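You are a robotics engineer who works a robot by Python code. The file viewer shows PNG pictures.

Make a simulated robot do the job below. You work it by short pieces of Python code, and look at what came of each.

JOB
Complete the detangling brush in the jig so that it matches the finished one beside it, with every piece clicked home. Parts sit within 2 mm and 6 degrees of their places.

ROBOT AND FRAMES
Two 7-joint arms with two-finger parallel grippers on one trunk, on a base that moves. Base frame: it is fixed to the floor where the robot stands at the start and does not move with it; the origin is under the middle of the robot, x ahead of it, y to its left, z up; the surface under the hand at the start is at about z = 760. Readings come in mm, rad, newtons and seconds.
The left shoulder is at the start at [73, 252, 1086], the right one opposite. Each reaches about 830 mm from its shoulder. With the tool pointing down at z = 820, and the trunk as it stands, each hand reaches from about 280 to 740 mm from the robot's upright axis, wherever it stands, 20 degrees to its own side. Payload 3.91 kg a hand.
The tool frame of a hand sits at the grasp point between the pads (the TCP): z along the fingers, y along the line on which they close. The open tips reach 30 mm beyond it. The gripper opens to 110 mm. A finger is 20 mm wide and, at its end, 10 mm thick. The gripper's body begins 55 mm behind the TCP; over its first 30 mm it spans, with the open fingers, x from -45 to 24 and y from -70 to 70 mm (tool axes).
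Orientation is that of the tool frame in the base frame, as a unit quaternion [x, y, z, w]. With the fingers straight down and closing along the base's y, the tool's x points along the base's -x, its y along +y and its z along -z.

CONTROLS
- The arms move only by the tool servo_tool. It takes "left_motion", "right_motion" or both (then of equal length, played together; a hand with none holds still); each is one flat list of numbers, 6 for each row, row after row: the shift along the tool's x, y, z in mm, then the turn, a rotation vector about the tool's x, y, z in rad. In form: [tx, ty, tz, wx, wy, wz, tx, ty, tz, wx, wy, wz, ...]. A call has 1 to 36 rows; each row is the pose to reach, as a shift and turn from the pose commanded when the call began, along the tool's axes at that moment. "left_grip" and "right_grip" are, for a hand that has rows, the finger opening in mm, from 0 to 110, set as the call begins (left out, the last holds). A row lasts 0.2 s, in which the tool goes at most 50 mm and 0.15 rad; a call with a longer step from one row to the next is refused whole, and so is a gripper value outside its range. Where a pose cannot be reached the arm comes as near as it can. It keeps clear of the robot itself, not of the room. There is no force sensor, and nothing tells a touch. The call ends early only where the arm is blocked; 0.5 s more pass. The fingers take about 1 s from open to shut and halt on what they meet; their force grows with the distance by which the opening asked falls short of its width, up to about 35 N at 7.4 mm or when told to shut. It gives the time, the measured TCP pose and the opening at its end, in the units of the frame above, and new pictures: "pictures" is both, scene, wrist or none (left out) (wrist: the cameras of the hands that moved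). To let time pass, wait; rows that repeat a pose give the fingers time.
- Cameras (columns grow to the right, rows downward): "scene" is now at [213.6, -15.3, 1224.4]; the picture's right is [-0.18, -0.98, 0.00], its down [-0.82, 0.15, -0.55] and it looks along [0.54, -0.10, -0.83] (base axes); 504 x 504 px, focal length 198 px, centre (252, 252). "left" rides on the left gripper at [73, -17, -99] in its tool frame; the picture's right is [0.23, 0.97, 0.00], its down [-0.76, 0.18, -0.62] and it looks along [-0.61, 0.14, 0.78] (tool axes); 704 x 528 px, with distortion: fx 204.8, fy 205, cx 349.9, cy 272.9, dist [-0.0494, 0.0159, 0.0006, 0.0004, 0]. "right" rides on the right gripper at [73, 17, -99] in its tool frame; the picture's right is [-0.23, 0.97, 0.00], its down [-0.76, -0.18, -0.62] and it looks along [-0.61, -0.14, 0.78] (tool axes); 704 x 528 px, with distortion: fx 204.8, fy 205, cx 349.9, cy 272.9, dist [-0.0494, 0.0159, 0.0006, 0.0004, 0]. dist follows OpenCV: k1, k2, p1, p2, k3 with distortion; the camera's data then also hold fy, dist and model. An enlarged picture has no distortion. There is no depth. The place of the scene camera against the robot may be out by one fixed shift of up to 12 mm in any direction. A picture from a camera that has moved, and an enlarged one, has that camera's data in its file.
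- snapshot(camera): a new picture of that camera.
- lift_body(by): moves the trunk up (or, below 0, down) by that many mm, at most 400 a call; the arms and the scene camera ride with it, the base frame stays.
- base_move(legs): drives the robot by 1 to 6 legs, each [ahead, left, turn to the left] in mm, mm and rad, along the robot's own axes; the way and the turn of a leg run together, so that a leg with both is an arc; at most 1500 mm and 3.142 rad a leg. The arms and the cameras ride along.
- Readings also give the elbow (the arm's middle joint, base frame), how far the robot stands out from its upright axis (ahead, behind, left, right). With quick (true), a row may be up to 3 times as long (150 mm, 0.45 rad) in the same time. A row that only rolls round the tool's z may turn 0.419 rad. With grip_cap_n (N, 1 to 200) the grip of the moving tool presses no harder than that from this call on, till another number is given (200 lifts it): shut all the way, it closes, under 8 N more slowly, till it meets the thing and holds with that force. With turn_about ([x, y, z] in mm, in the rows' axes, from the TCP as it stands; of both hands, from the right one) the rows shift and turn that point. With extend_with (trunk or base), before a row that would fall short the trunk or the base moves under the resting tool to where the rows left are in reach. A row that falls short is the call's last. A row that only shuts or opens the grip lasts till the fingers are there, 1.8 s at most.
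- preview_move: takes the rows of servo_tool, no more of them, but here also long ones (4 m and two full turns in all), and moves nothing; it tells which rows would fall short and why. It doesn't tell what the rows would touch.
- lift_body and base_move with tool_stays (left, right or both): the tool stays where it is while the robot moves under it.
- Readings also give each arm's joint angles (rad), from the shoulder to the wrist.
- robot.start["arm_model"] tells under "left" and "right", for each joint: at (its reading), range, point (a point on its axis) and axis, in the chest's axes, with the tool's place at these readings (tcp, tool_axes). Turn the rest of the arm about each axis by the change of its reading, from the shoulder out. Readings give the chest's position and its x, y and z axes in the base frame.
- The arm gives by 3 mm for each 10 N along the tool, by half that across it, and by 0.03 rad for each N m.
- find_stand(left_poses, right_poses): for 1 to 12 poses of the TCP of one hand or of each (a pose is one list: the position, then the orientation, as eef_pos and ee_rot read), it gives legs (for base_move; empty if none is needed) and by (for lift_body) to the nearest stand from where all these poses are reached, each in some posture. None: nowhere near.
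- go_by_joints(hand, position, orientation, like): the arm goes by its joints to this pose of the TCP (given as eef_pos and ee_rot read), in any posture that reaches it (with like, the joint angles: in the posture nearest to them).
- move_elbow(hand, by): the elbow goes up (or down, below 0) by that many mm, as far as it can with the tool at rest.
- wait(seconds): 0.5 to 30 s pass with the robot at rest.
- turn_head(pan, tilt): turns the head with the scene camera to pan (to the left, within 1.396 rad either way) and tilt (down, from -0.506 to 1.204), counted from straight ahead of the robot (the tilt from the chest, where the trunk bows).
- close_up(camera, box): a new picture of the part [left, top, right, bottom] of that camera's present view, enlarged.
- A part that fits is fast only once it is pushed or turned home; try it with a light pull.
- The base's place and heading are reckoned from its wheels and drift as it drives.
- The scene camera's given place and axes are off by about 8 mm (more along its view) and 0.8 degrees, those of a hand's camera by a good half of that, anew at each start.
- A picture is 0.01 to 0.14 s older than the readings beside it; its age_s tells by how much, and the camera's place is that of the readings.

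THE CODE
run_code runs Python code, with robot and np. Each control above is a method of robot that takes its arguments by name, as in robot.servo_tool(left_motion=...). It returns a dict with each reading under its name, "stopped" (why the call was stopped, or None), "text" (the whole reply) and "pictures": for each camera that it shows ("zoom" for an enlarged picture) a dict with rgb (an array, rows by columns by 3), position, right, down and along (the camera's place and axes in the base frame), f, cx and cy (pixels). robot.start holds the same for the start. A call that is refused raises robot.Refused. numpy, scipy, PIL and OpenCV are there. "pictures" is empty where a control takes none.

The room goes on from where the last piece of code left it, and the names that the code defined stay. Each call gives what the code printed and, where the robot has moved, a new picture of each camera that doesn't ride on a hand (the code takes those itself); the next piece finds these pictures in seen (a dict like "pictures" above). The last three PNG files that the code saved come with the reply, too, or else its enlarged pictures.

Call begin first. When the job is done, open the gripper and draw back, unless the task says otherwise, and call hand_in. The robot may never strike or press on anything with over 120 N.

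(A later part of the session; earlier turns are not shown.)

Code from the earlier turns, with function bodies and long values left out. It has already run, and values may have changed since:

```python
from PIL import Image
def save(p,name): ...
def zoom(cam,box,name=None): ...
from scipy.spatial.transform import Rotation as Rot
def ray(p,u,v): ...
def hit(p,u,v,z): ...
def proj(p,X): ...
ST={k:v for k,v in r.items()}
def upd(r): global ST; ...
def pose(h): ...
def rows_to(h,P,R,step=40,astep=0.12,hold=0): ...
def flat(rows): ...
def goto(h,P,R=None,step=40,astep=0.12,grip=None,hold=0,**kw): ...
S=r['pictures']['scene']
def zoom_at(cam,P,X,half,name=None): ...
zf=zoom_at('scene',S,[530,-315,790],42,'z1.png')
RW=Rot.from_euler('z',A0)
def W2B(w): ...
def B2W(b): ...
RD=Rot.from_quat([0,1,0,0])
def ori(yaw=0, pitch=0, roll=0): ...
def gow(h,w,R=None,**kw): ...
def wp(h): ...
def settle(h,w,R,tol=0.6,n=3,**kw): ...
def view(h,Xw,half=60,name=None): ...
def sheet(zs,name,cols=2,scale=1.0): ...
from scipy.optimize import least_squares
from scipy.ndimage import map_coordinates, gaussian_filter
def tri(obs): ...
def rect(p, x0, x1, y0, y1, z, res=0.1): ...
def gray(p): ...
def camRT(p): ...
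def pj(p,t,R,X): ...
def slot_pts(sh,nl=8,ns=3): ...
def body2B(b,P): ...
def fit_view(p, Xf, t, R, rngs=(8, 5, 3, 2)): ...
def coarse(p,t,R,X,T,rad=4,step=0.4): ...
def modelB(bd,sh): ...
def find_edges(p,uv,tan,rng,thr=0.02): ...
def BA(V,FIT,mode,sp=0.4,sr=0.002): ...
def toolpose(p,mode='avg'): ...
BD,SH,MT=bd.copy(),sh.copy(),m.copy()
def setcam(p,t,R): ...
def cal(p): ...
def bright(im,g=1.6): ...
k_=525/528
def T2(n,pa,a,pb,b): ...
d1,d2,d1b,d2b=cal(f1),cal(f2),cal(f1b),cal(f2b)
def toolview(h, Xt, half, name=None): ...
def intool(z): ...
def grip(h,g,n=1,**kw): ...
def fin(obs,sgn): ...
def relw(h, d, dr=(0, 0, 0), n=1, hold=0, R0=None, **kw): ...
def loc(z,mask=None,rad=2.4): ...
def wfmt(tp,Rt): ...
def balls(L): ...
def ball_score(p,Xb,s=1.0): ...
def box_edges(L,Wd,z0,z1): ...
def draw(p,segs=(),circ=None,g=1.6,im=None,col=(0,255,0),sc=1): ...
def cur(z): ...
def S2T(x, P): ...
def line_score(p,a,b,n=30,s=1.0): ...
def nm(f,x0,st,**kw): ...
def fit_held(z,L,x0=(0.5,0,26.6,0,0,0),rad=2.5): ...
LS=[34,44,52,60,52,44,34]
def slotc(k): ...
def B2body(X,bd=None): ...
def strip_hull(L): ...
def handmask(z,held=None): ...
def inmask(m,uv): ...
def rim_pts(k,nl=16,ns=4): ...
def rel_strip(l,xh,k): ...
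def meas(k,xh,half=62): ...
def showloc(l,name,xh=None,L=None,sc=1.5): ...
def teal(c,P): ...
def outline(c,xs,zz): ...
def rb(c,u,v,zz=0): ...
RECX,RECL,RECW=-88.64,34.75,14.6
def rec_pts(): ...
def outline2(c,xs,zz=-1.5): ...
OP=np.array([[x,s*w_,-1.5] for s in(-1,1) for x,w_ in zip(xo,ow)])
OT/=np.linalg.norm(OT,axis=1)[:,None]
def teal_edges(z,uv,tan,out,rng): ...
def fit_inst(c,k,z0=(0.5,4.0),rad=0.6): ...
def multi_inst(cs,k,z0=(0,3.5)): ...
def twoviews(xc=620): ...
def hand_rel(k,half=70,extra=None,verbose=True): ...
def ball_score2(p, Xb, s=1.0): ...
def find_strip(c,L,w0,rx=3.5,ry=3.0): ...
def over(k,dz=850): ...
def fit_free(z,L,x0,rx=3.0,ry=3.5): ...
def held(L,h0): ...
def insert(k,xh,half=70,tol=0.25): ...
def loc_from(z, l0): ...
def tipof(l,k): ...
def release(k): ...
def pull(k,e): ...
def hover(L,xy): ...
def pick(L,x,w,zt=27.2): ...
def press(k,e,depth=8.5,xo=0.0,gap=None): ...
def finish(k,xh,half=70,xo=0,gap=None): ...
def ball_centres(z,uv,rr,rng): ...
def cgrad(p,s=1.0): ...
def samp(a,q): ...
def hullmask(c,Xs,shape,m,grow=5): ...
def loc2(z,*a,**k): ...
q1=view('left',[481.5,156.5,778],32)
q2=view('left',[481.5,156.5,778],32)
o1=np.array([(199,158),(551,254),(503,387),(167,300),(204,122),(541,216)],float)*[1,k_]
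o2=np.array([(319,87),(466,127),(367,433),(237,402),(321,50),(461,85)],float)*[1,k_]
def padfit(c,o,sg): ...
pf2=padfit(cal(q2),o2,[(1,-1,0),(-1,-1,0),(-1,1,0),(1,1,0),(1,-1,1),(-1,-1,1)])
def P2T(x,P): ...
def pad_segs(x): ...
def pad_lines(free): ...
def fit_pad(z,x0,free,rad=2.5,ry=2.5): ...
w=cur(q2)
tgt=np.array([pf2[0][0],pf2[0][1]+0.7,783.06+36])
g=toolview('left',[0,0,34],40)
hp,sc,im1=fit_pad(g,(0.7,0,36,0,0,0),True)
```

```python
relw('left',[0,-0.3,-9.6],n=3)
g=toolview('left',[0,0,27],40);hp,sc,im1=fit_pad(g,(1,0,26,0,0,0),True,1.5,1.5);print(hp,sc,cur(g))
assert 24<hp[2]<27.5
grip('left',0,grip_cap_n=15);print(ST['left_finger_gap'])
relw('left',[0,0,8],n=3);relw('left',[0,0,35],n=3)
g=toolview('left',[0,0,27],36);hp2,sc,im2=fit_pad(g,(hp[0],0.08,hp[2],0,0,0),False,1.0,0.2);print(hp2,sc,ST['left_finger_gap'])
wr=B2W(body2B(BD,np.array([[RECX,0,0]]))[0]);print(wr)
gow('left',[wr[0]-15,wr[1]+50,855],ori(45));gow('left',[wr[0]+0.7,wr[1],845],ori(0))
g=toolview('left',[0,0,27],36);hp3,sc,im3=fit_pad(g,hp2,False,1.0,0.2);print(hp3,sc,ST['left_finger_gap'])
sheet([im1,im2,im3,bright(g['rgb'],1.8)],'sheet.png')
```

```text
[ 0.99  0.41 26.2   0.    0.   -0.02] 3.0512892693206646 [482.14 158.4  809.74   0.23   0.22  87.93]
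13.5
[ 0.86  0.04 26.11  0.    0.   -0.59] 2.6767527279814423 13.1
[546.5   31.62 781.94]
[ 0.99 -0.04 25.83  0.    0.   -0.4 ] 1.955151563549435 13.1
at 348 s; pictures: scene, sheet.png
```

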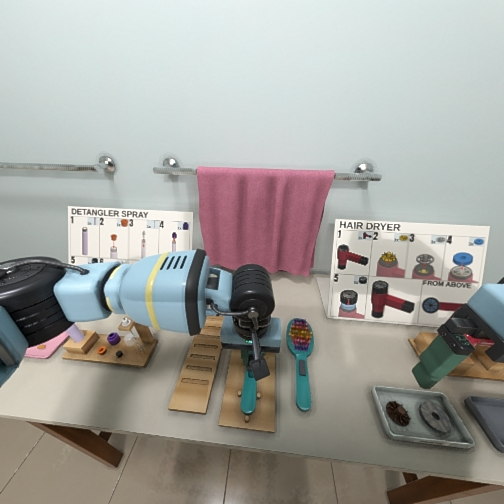

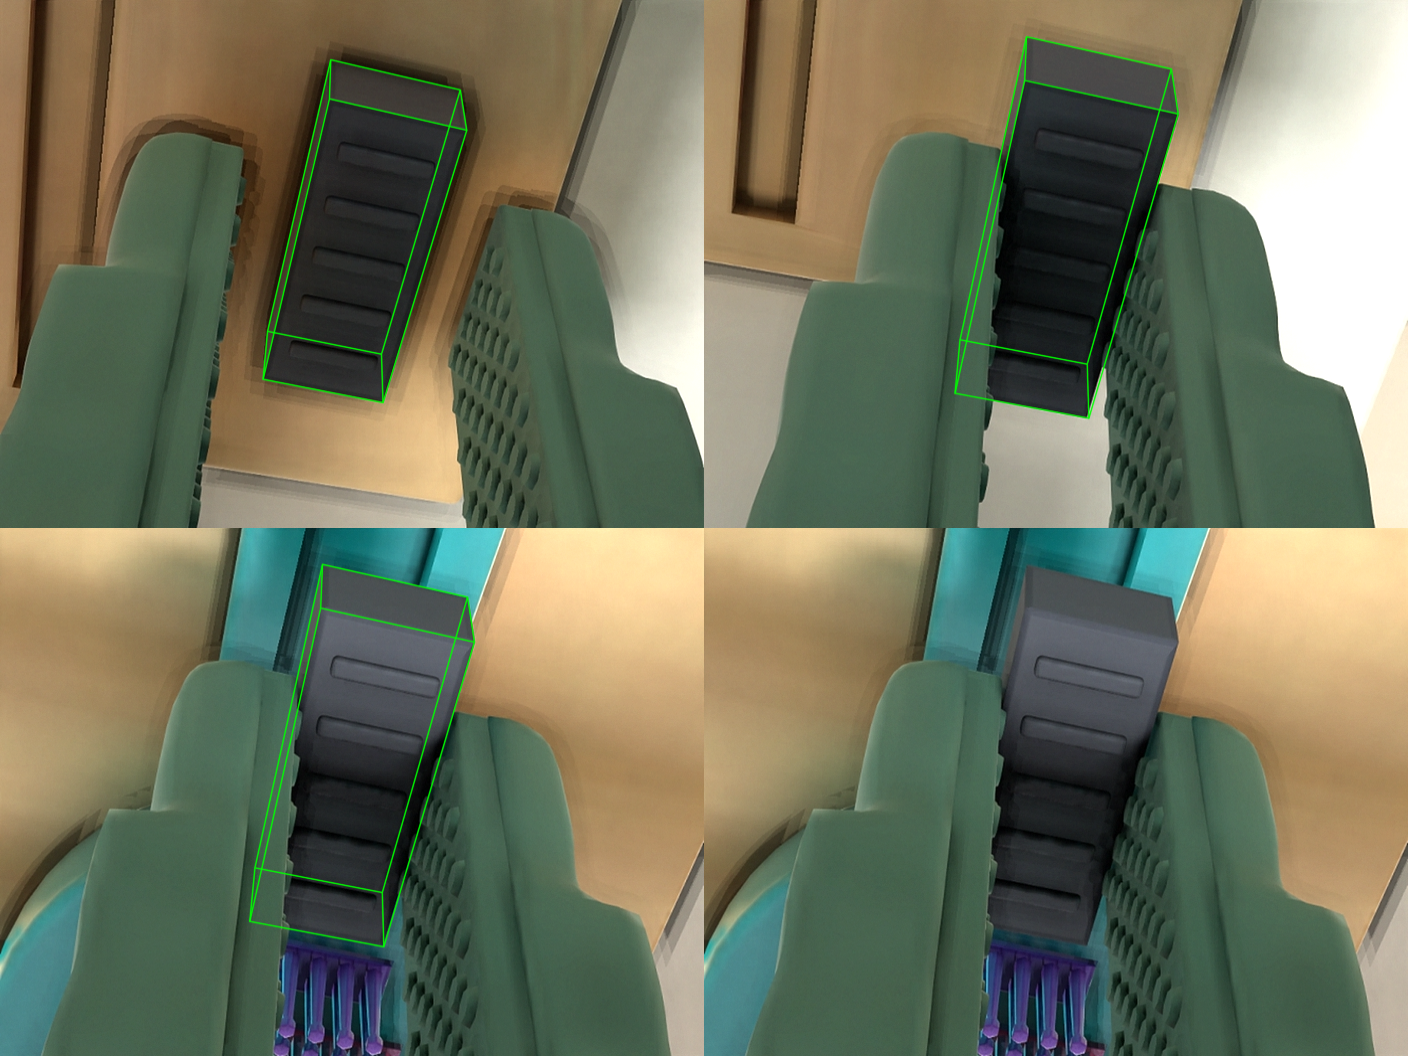

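```python
xp=np.array([0.93,0.04,26.0,0,0,-0.3])
PH=P2T(xp,[[a*17,b*7,c_] for a in(-1,1) for b in(-1,1) for c_ in(0.6,-10)])
def rel_pad(l):
    Pb=B2body(l['tp']+l['Rt'].apply(P2T(xp,[[0,0,-10]])[0]))-[RECX,0,0]
    Rs=(RW*Rot.from_rotvec(BD[3:])).inv()*l['Rt']*Rot.from_rotvec(np.radians(xp[3:]))*RD
    return np.r_[Pb,np.degrees(Rs.as_rotvec())]
def measp(half=84):
    z=toolview('left',[0,0,30],half);l=loc2(z,PH);l['z']=z;e=rel_pad(l)
    print('err',e,'n',l['n'],'med %.2f'%l['med'],'dread',l['dread']);return e,l
e,l=measp(90);showloc(l,'z1.png')
c=l['cam'];mh=handmask(l['z'],PH);add=[]
for s in(-1,1):
    xs_=np.arange(-70,-135,-2.5);yy=[]
    for x_ in xs_:
        ys=np.arange(9,25,0.04);P=np.c_[np.full(len(ys),x_),s*ys,np.full(len(ys),-1.5)]
        t=gaussian_filter(teal(c,P),2);yy.append(ys[np.argmax(t<0.12)])
    yy=np.array(yy);vis=~inmask(mh,proj(c,body2B(BD,np.c_[xs_,s*yy,np.full(len(yy),-1.5)])))&(yy>10)
    print(s,np.c_[xs_,yy][vis].T);add.append((s,xs_[vis],yy[vis]))
```

```text
err [ 0.13  1.06 26.25 -0.41 -0.1   0.98] n (18, 0, 17) med 0.06 dread [-0.46  1.2  -0.33]
-1 [[ -85.    -87.5   -90.    -92.5   -95.    -97.5  -100.   -102.5  -105.   -107.5  -110.   -112.5  -115.   -117.5  -120.   -122.5  -125.   -127.5  -130.
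  -132.5 ]
 [  13.8    14.04   14.16   14.2    14.28   14.32   14.44   14.44   14.52   14.64   14.68   14.72   14.88   14.92   15.     15.08   15.2    15.28   15.36
    15.52]]
1 [[ -97.5  -100.   -102.5  -105.   -107.5  -110.   -112.5  -115.   -117.5  -120.   -122.5  -125.   -127.5  -130.   -132.5 ]
 [  13.88   14.     14.08   14.16   14.24   14.36   14.44   14.52   14.64   14.72   14.84   14.88   15.04   15.12   15.24]]
at 348 s; pictures: z1.png
```

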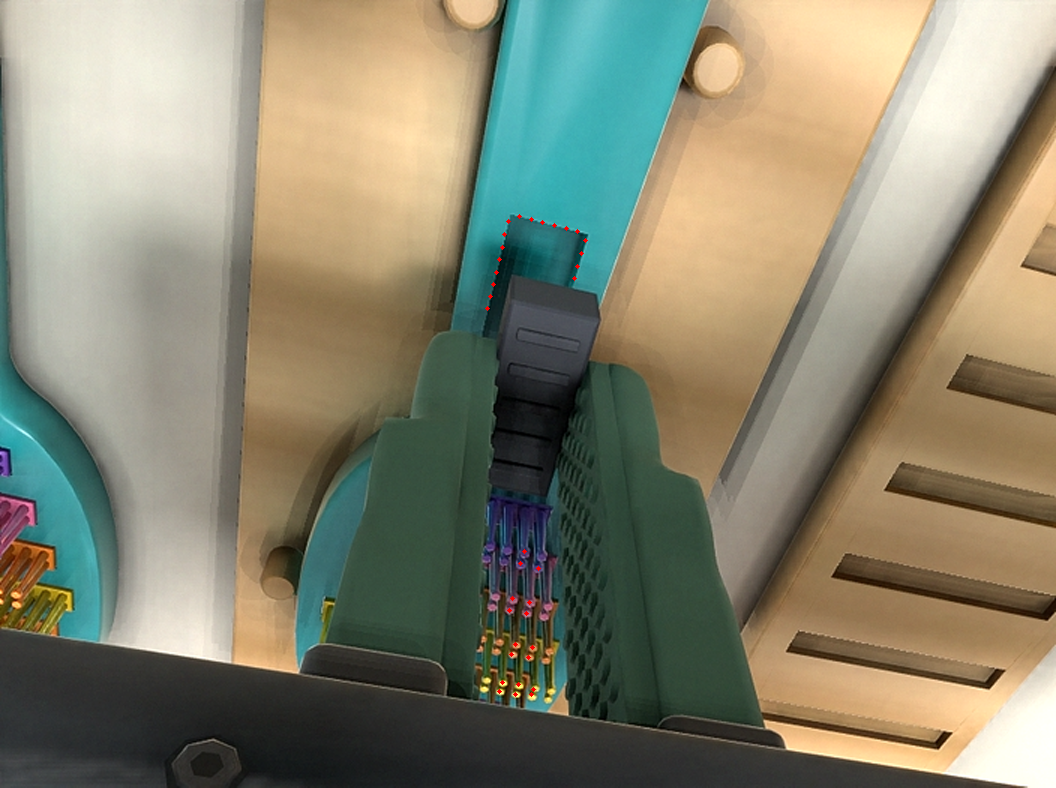

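```python
relw('left',[28,-1,0],[0.3,0,-0.7],n=2)
z=toolview('left',[38,0,45],75);l=loc2(z,PH);l['z']=z;print(l['n'],l['med'],l['dread'],rel_pad(l));showloc(l,'z1.png')
c=l['cam'];mh=handmask(l['z'],PH);add=[]
for s in(-1,1):
    xs_=np.arange(-70,-135,-2.5);yy=[]
    for x_ in xs_:
        ys=np.arange(9,25,0.04);P=np.c_[np.full(len(ys),x_),s*ys,np.full(len(ys),-1.5)]
        t=gaussian_filter(teal(c,P),2);yy.append(ys[np.argmax(t<0.12)])
    yy=np.array(yy);vis=~inmask(mh,proj(c,body2B(BD,np.c_[xs_,s*yy,np.full(len(yy),-1.5)])))&(yy>10)
    print(s,np.c_[xs_,yy][vis].T);add.append((s,xs_[vis],yy[vis]))
```

```text
(40, 0, 0) 0.04339537678814707 [-0.02  0.66 -0.19] [27.03 -0.05 26.76 -0.3  -0.04  0.2 ]
-1 [[ -70.    -72.5   -75.    -77.5   -80.    -82.5   -85.    -87.5   -90.    -92.5   -95.    -97.5  -100.   -102.5  -105.   -107.5  -110.   -112.5  -115.
  -117.5  -120.   -122.5  -125.   -127.5  -130.   -132.5 ]
 [  13.32   13.44   13.56   13.68   13.76   13.84   14.     14.04   14.12   14.2    14.28   14.32   14.4    14.48   14.56   14.6    14.64   14.76   14.88
    14.96   15.     15.08   15.08   15.24   15.44   15.6 ]]
1 [[ -70.    -72.5   -75.    -77.5   -80.    -82.5   -85.    -87.5   -90.    -92.5   -95.    -97.5  -100.   -102.5  -105.   -107.5  -110.   -112.5  -115.
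  -117.5  -120.   -122.5  -125.   -127.5  -130.   -132.5 ]
 [  13.04   13.12   13.24   13.32   13.4    13.48   13.56   13.64   13.72   13.84   13.88   14.     14.08   14.16   14.24   14.32   14.4    14.48   14.6
    14.64   14.76   14.84   14.92   15.     15.08   15.2 ]]
at 348 s; pictures: scene, z1.png
```

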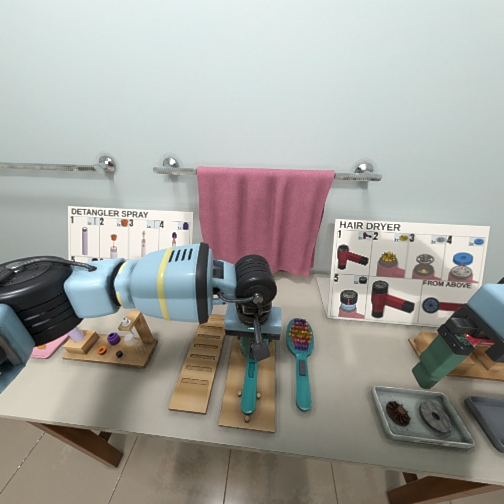

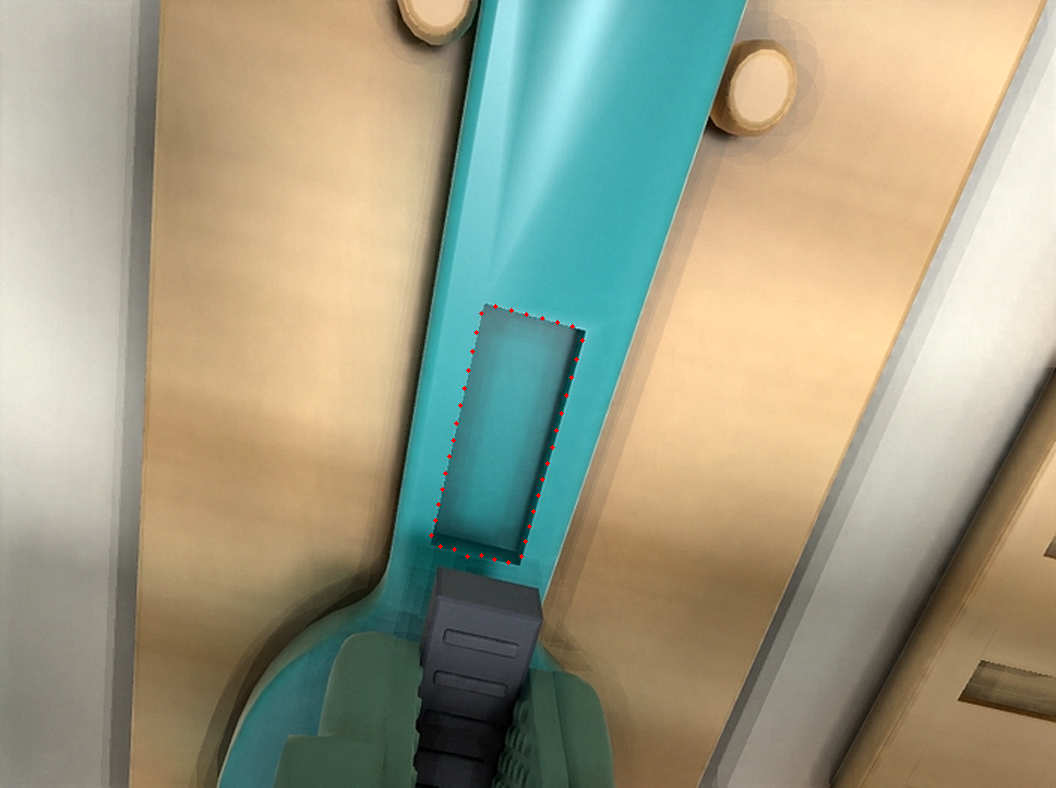

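```python
for s,xs_,yy in add:
    k2=xs_>-129;pf_=np.polyfit(xs_[k2],yy[k2],2);x2=xs_[k2]
    OP=np.vstack([OP,np.c_[x2,s*np.polyval(pf_,x2),np.full(len(x2),-1.5)]])
    t_=np.c_[np.ones(len(x2)),s*np.polyval(np.polyder(pf_),x2),np.zeros(len(x2))];OT=np.vstack([OT,t_/np.linalg.norm(t_,axis=1)[:,None]])
PH=P2T(xp,[[a,b*7,c_] for a in(-16.2,17) for b in(-1,1) for c_ in(0.6,-10)])
e=rel_pad(l);relw('left',[-e[0],-e[1],0],n=2);e,l=measp(76)
relw('left',-e[:3]+[0,0,12],-e[3:]*.6*(np.abs(e[3:])>.25),n=2);e,l=measp(76)
relw('left',-e[:3]*[.8,.8,1]+[0,0,6],n=2);e,l=measp(76)
relw('left',-e[:3]*[.7,.7,1]+[0,0,2.5],n=2);e,l=measp(76)
showloc(l,'z1.png')
g=toolview('left',[14,0,36],24)
cg=setcam(g,*camRT(l['cam']))
rs=[(body2B(BD,np.array([a]))[0],body2B(BD,np.array([b]))[0]) for a,b in [(a_+[RECX,0,0],b_+[RECX,0,0]) for a_,b_ in box_edges(RECW,RECL,0,0)[:4]]]
sheet([bright(g['rgb'],1.8),draw(cg,rs,g=1.8)],'sheet.png')
```

```text
err [ 0.38 -0.21 27.42 -0.27 -0.11  0.22] n (19, 32, 21) med 0.07 dread [-0.59  0.4  -0.01]
err [ 0.49  0.64 12.22  0.04 -0.09 -0.11] n (14, 30, 14) med 0.07 dread [-0.26  0.28  0.38]
err [-1.07  0.14  5.23 -0.01 -0.11 -0.17] n (6, 26, 9) med 0.07 dread [-0.13  0.72  0.57]
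err [-0.23 -0.27  2.51  0.04 -0.06 -0.14] n (6, 26, 10) med 0.06 dread [-1.98  0.22  0.27]
at 352 s; pictures: scene, z1.png, sheet.png
```

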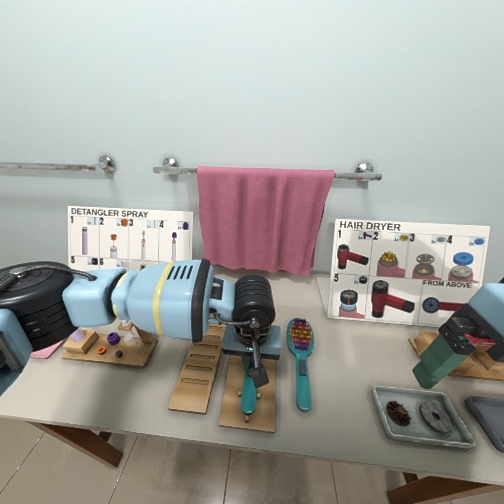

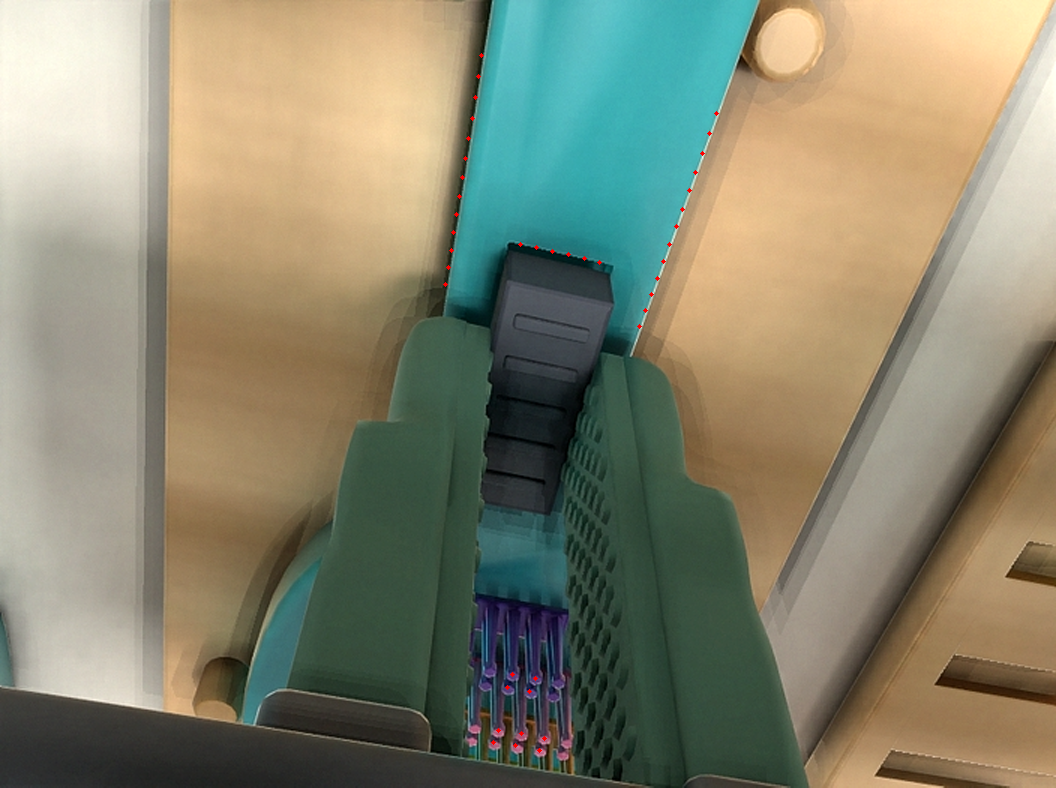

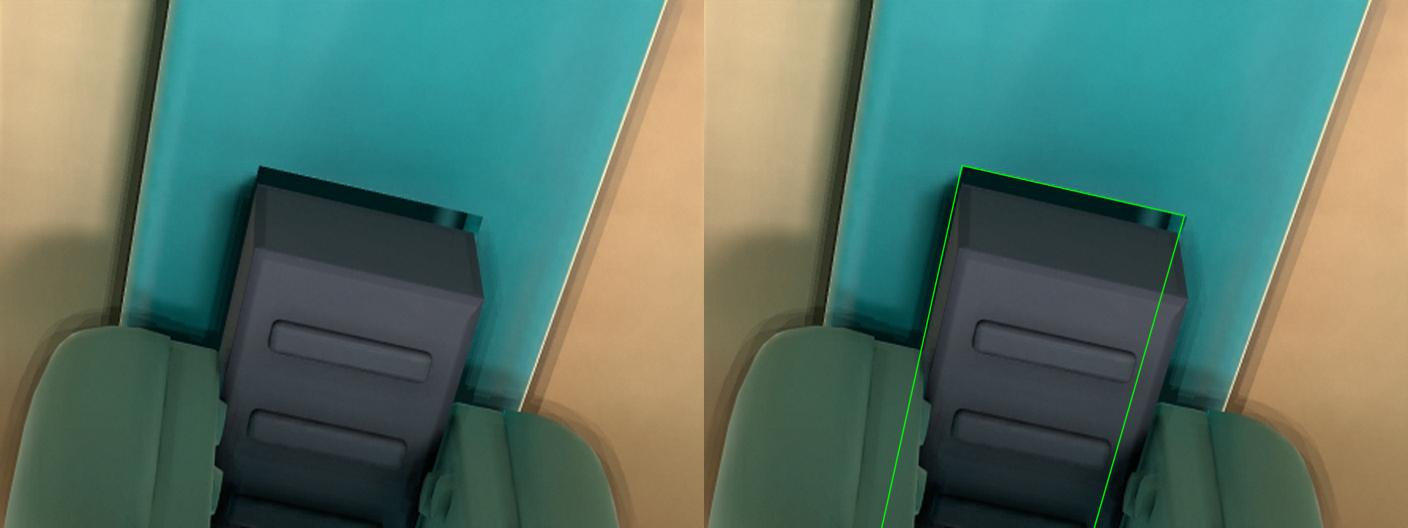

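```python
relw('left',[0.2,0.25,-1.6],n=2);e,l=measp(76)
g1=toolview('left',[14,0,36],24)
if abs(e[0])<0.45 and abs(e[1])<0.35:
    relw('left',[-e[0]*.3,-e[1]*.3,-e[2]-2.0],n=3);e,l=measp(76)
g2=toolview('left',[14,0,36],24)
sheet([bright(g1['rgb'],1.8),bright(g2['rgb'],1.8)],'sheet.png')
```

```text
err [ 0.68 -0.18  1.39 -0.03 -0.09 -0.13] n (6, 26, 10) med 0.06 dread [-0.57 -0.21 -0.1 ]
at 352 s; pictures: scene, sheet.png
```

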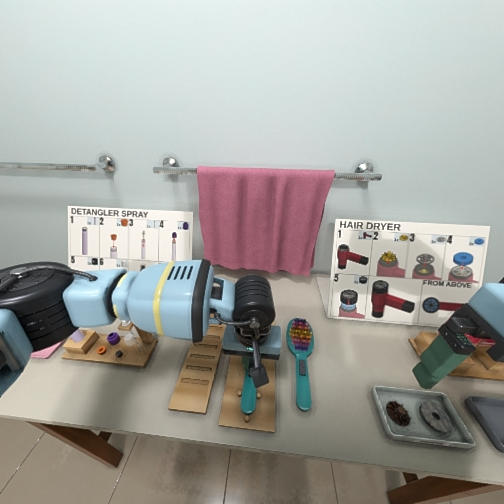

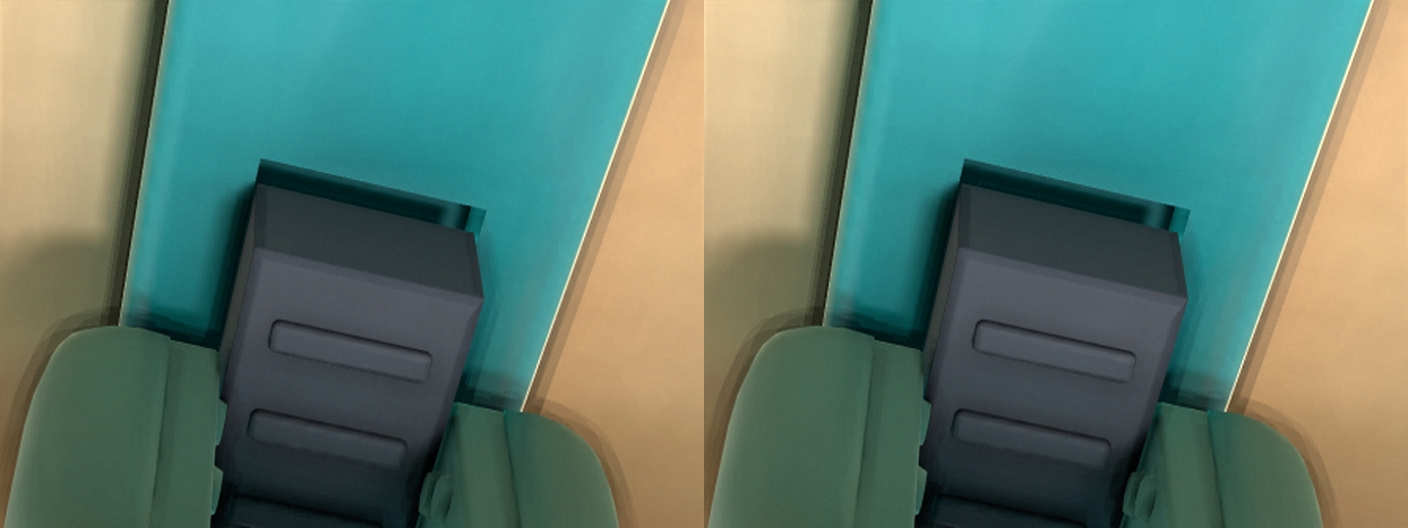

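```python
for i in range(7):
    if abs(e[0])<0.28 and abs(e[1])<0.25: break
    relw('left',[0,0,3]);relw('left',-e[:3]*[.55,.55,1]+[0,0,1.3-3],n=2);e,l=measp(76)
else: raise SystemExit
relw('left',[0,0,-e[2]-2.0],n=3);e,l=measp(76)
g1=toolview('left',[14,0,36],24)
if e[2]<-1.2:
    relw('left',[0,0,-e[2]-4.6],n=3);e,l=measp(76)
g2=toolview('left',[14,0,36],24)
sheet([bright(g1['rgb'],1.8),bright(g2['rgb'],1.8)],'sheet.png')
```

```text
err [ 1.13 -0.2   1.79  0.02 -0.1  -0.12] n (8, 28, 10) med 0.08 dread [-0.92  0.06 -0.1 ]
err [-0.06  0.23  0.31  0.02 -0.12 -0.15] n (5, 26, 10) med 0.06 dread [-0.27  0.18 -0.55]
err [-0.17  0.19 -1.98 -0.02 -0.06 -0.15] n (0, 25, 7) med 0.09 dread [-0.71  0.35 -0.2 ]
err [-0.07  0.15 -3.96 -0.06 -0.09 -0.17] n (0, 24, 7) med 0.07 dread [-0.48 -0.19 -0.57]
at 356 s; pictures: scene, sheet.png
```

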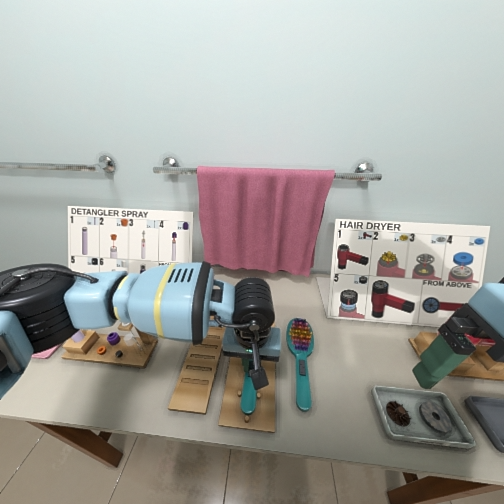

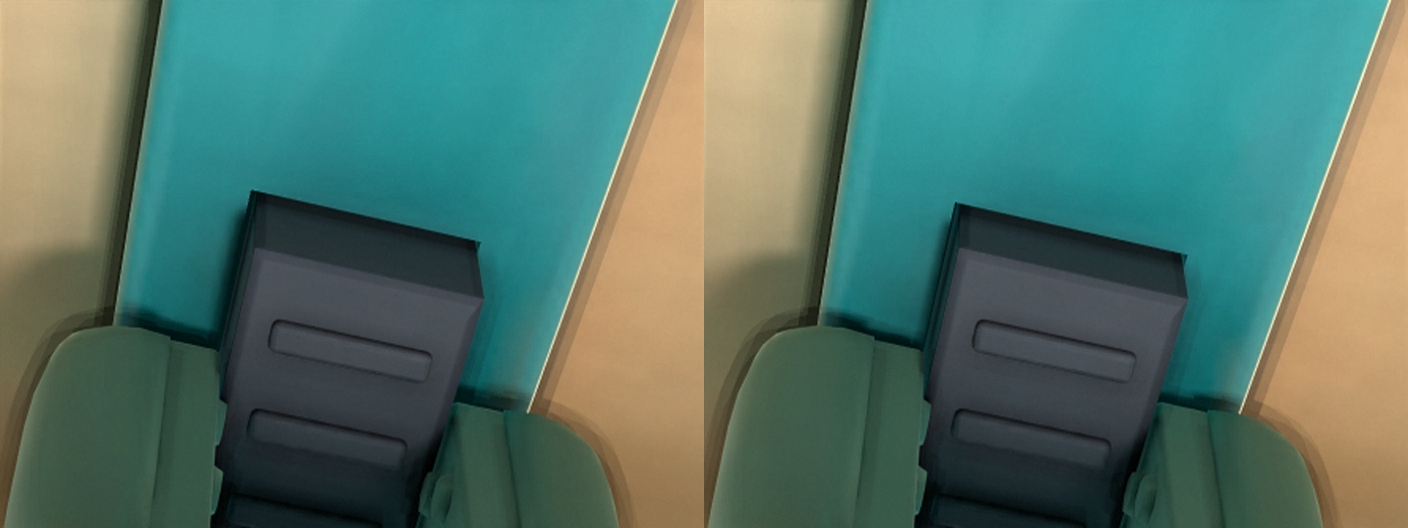

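```python
EXTRA=[]
grip('left',26);relw('left',[0,0,10],n=2,grip=26)
za=toolview('left',[5,0,36],36);ia=bright(za['rgb'],1.8);hpa,sc,_=fit_pad(za,(0.9,0,36.5,0,0,0),True,1.5,1.5);print('pad in tool',hpa)
grip('left',1)
z0=B2W(pose('left')[0])[2];print('z',z0)
d=hpa[2]-30.0
relw('left',[-(hpa[0]-0.0)*0.5,hpa[1]*0.5,-d],n=3);print('touch',wp('left')[0])
relw('left',[0,0,-8.5],n=5,hold=3);print('press',wp('left')[0])
ib=bright(toolview('left',[5,0,36],36)['rgb'],1.8)
relw('left',[0,0,8.5+7],n=3);grip('left',26)
zc=toolview('left',[5,0,36],36);hpc,sc,ic=fit_pad(zc,(0.5,0,37,0,0,0),True,1.5,1.5);print('pad in tool',hpc,wp('left')[0])
relw('left',[-(hpc[0]-0.7)*0.6,hpc[1]*0.6,-(hpc[2]-26.7)],n=3)
grip('left',0,grip_cap_n=2);grip('left',0,n=3);print('gap',ST['left_finger_gap'])
p1=toolview('left',[14,0,36],50);za_=cur(p1)[2]
relw('left',[0,0,3.2],n=3,hold=1)
p2=toolview('left',[14,0,36],50);print('rose',cur(p2)[2]-za_,ST['left_finger_gap'])
relw('left',[0,0,-3.4],n=4);grip('left',26,grip_cap_n=15);relw('left',[0,0,35],n=3,grip=26)
sheet([ia,ib,bright(p1['rgb'],1.8),bright(p2['rgb'],1.8)],'sheet.png')
```

```text
pad in tool [-0.57  0.07 35.66  0.    0.   -0.25]
z 824.8
touch [549.38  32.22 817.6 ]
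press [549.11  32.11 817.5 ]
pad in tool [ 0.32 -0.03 37.21  0.    0.   -0.29] [549.09  31.88 824.9 ]
gap 14.0
rose 3.048180322353346 14.0
at 370 s; pictures: scene, sheet.png
```

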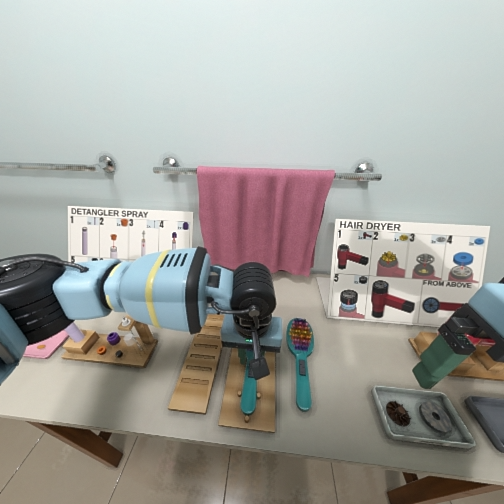

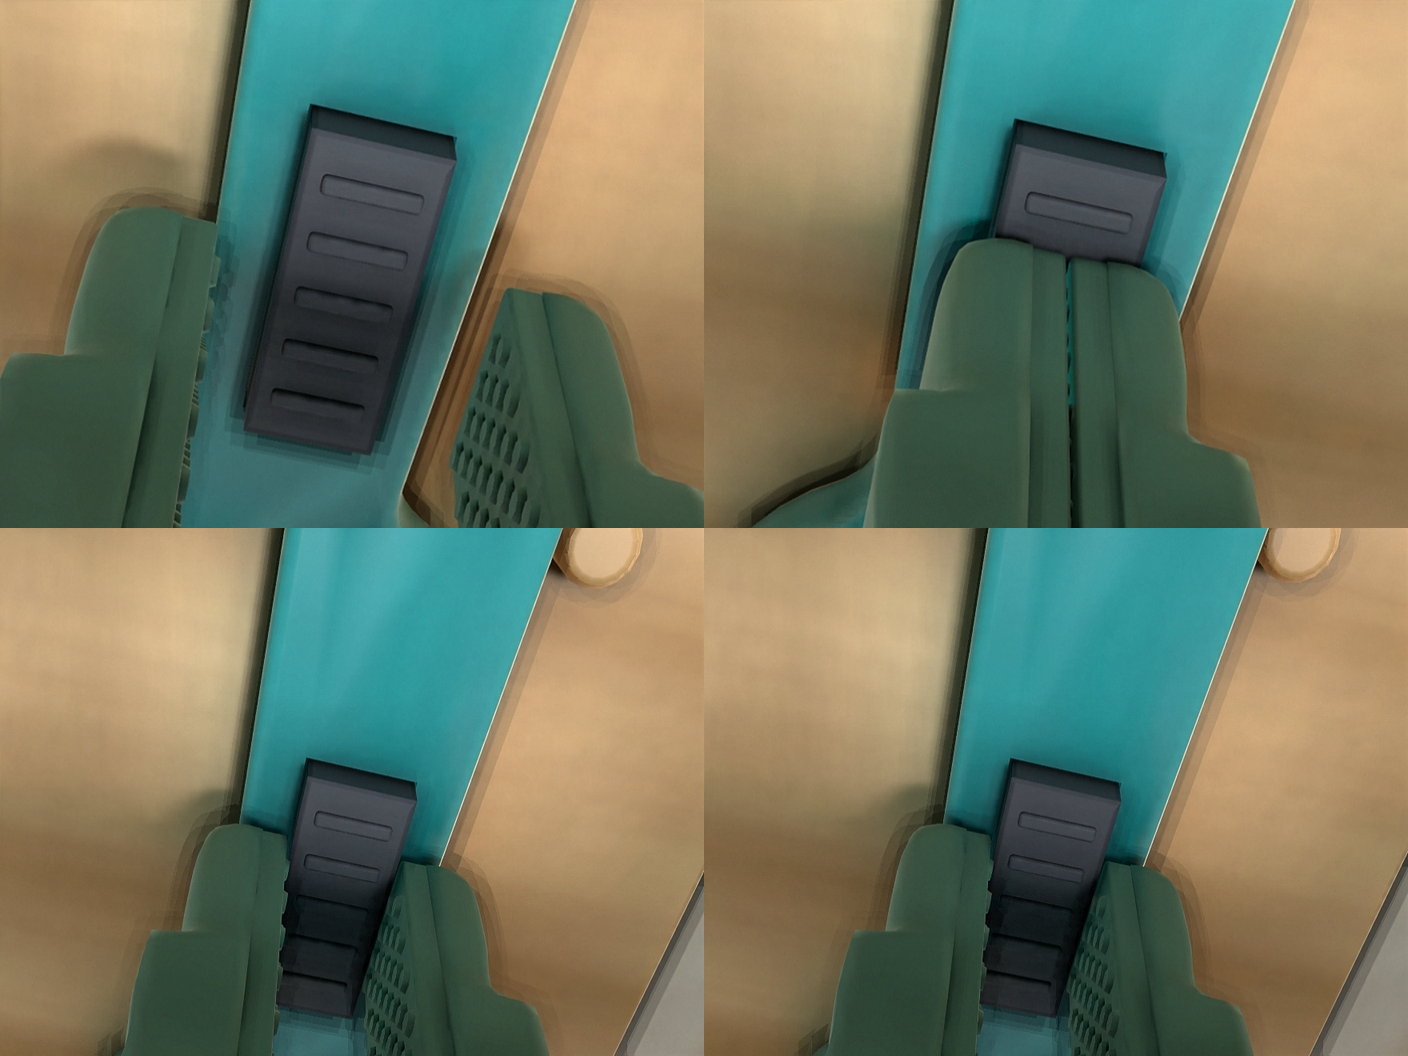

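```python
grip('left',110)
ims=[];cams=[]
for y0,dx in((31.6,0),(-88,18)):
    gow('left',[640+dx*0,y0+15,880],ori())
    z=view('left',[605+dx*0.6,y0,785],85);ims.append(bright(z['rgb'],1.5))
    if dx==0: l=loc2(z);cams.append(l['cam']);print(l['n'],l['med'],l['dread'])
    gow('left',[560+dx,y0+15,870],ori(0,-28,0))
    z=view('left',[590+dx,y0,785],62);ims.append(bright(z['rgb'],1.5))
    if dx==0: l=loc2(z);cams.append(l['cam']);print(l['n'],l['med'],l['dread'])
    gow('left',[600,y0+15,890],ori())
for k in range(7): print(k,*multi_inst(cams,k,(0,3)))
sheet([ims[0],ims[2],ims[1],ims[3]],'sheet.png')
```

```text
(0, 79, 162) 0.07618668024131238 [ 0.51  1.19 -0.3 ]
(0, 73, 160) 0.11316579549739458 [ 0.47 -0.05 -0.15]
0 [ 0.79 -0.01 -0.13  0.04 -0.4 ] 0.5350910836677081
1 [0.02 0.   0.88 0.13 0.09] 0.5922535850061669
2 [-0.07  0.01  0.95  0.12  0.13] 0.6197058489510112
3 [-0.01 -0.04  0.89 -0.12  0.3 ] 0.6473365026675326
4 [-0.33 -0.03  2.1   0.   -0.05] 0.6015624803028702
5 [-0.05 -0.    0.85  0.05  0.13] 0.610491402245682
6 [-0.03  0.02  0.83  0.07  0.18] 0.49910405289463233
at 379 s; pictures: scene, sheet.png
```

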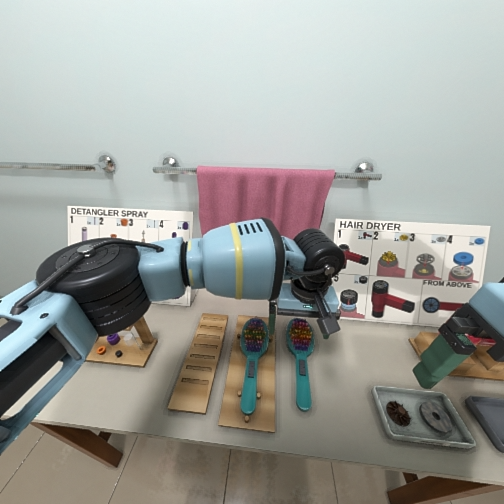

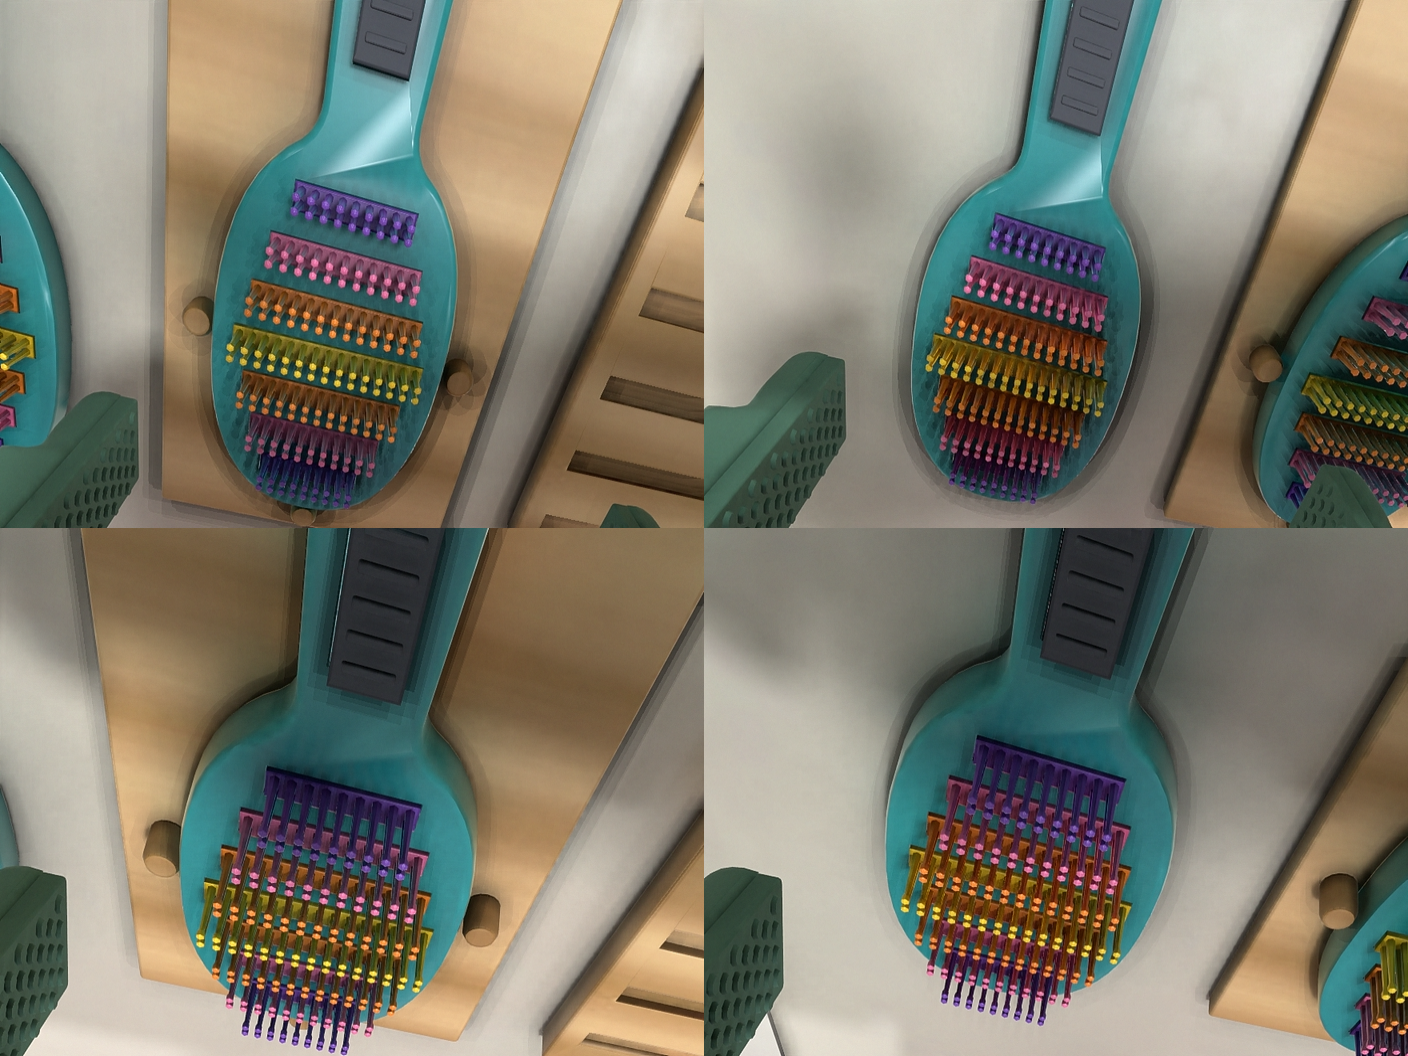

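```python
gow('left',[625,20,890],ori(45));gow('left',[634,10,880],ori(90));gow('left',[634,5,868],ori(90,-28,0));print(wp('left'),ST['left_joint angles'])
z=view('left',[628,31.6,788],50);l=loc2(z);print(l['n'],l['med'],l['dread'],l['rb'])
XB=body2B(BD,np.vstack([balls(LS[k])+slotc(k)+[0,0,0.9] for k in range(7)]))
Image.fromarray(draw(l['cam'],[],None,g=1.6,sc=2)).save('z1.png')
for k in range(7): print(k,*multi_inst([cams[0],l['cam']],k,(0,3)))
```

```text
(array([633.71,   6.31, 868.7 ]), array([  0.05, -27.8 ,  90.04])) [2.15, -0.122, -1.836, 1.03, -1.593, 1.803, -0.438]
(0, 13, 162) 0.15026883871772156 [ 2.64  1.74 -0.41] (array([-0.12, -0.  ]), array([0.74, 0.26]))
0 [ 0.02 -0.39  0.88 -1.18  0.02] 0.4678131996560889
1 [ 0.02 -0.08  0.8  -0.23 -0.06] 0.5737192450764173
2 [-0.01 -0.15  0.77 -0.44 -0.13] 0.5719163901986242
3 [ 0.01 -0.05  0.77 -0.16  0.35] 0.606571137383684
4 [-0.01 -0.08  0.78 -0.17 -0.21] 0.5708928051519367
5 [-0.02 -0.    0.73  0.02 -0.05] 0.5600689533903955
6 [-0.04 -0.24  0.65 -0.88 -0.03] 0.49418948932049933
at 385 s; pictures: scene, z1.png
```

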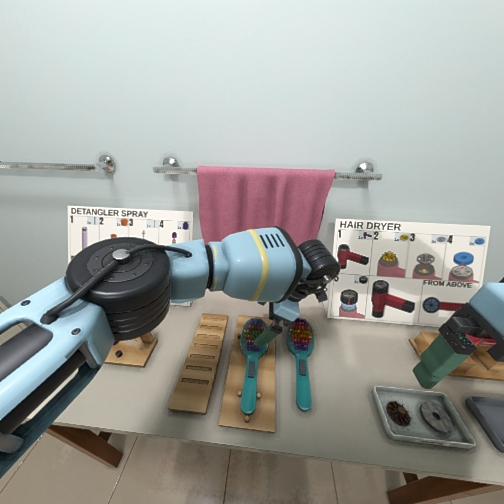

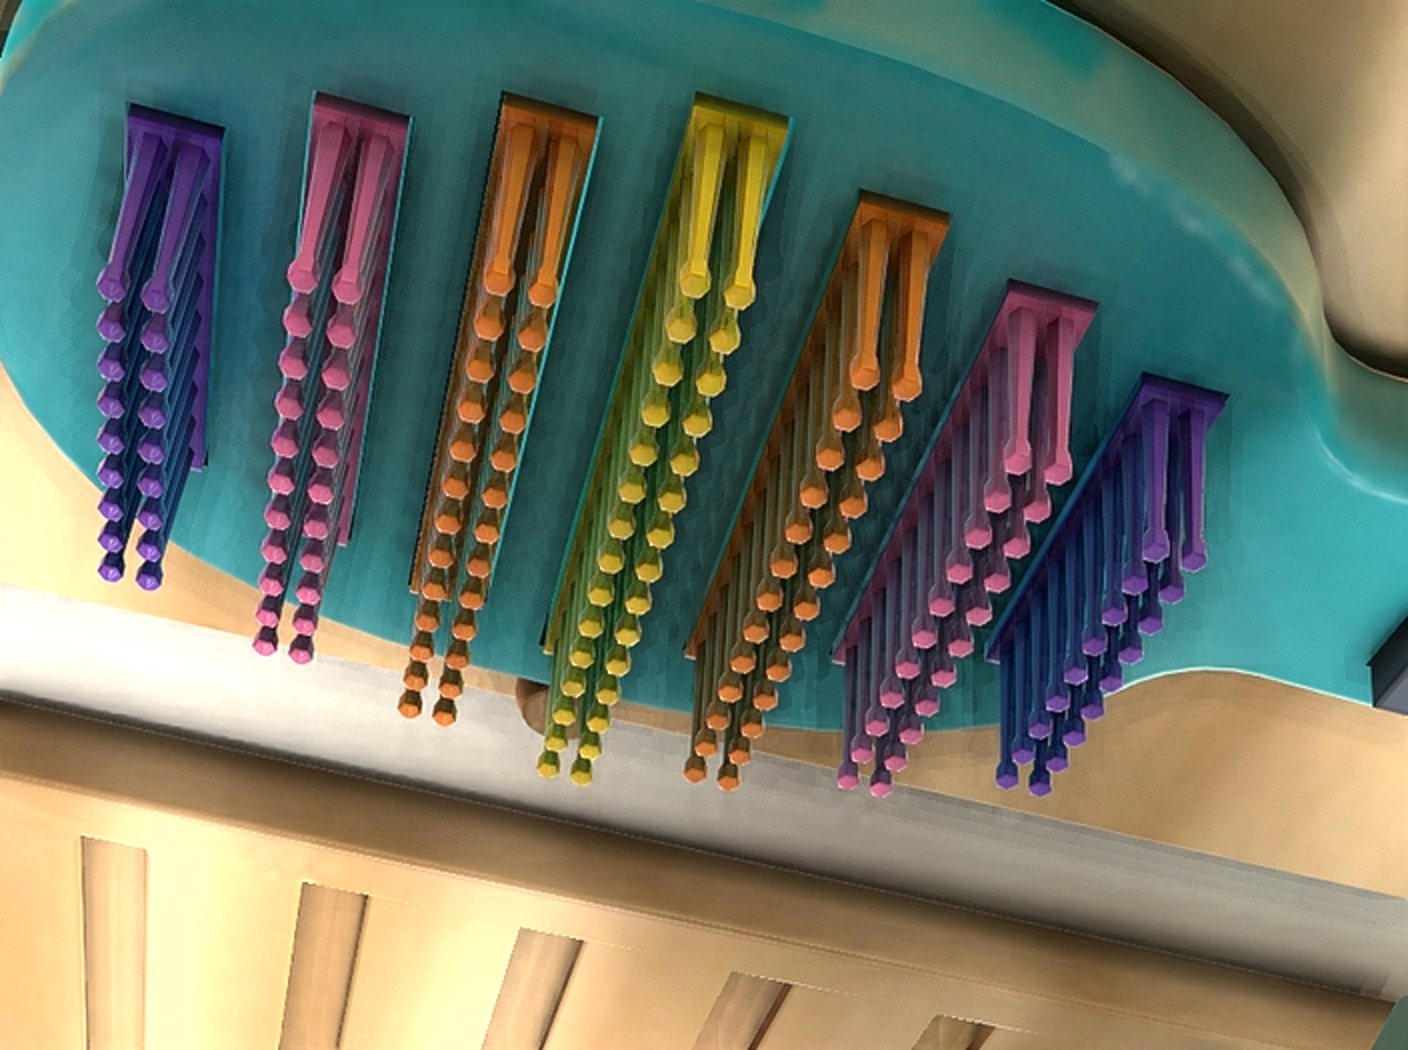

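```python
gow('left',[625,20,920],ori(80));gow('left',[560,120,1000],ori(20));r=gow('left',[463,217,1030],ori(),grip=110,pictures='scene')
print(wp('left'),ST['left_finger_gap'],wp('right'))
S2=r['pictures']['scene']
zoom('scene',[160,295,330,445],'z1.png')
sheet([S['rgb'],S2['rgb']],'sheet.png')
```

```text
(array([ 463.77,  220.1 , 1029.1 ]), array([-0.25,  0.07,  0.04])) 109.9 (array([ 442.45, -232.83, 1048.7 ]), array([-0.11, -0.02, -0.54]))
at 390 s; pictures: scene, z1.png, sheet.png
```

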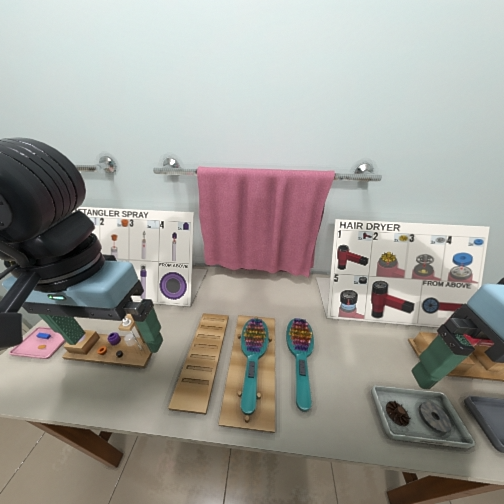

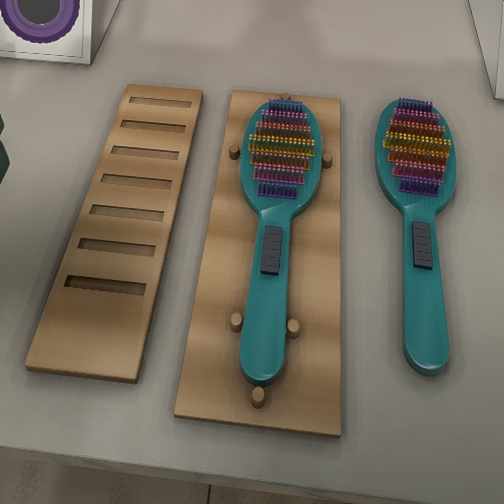

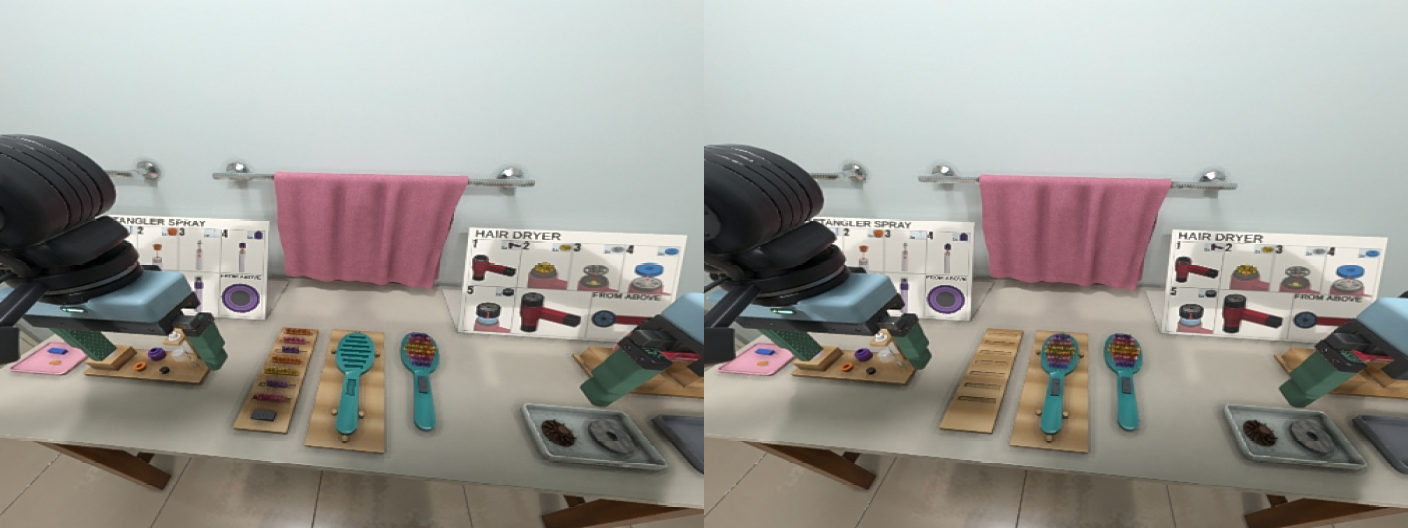

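Request:
hand_in()

```text
Handed in.
```

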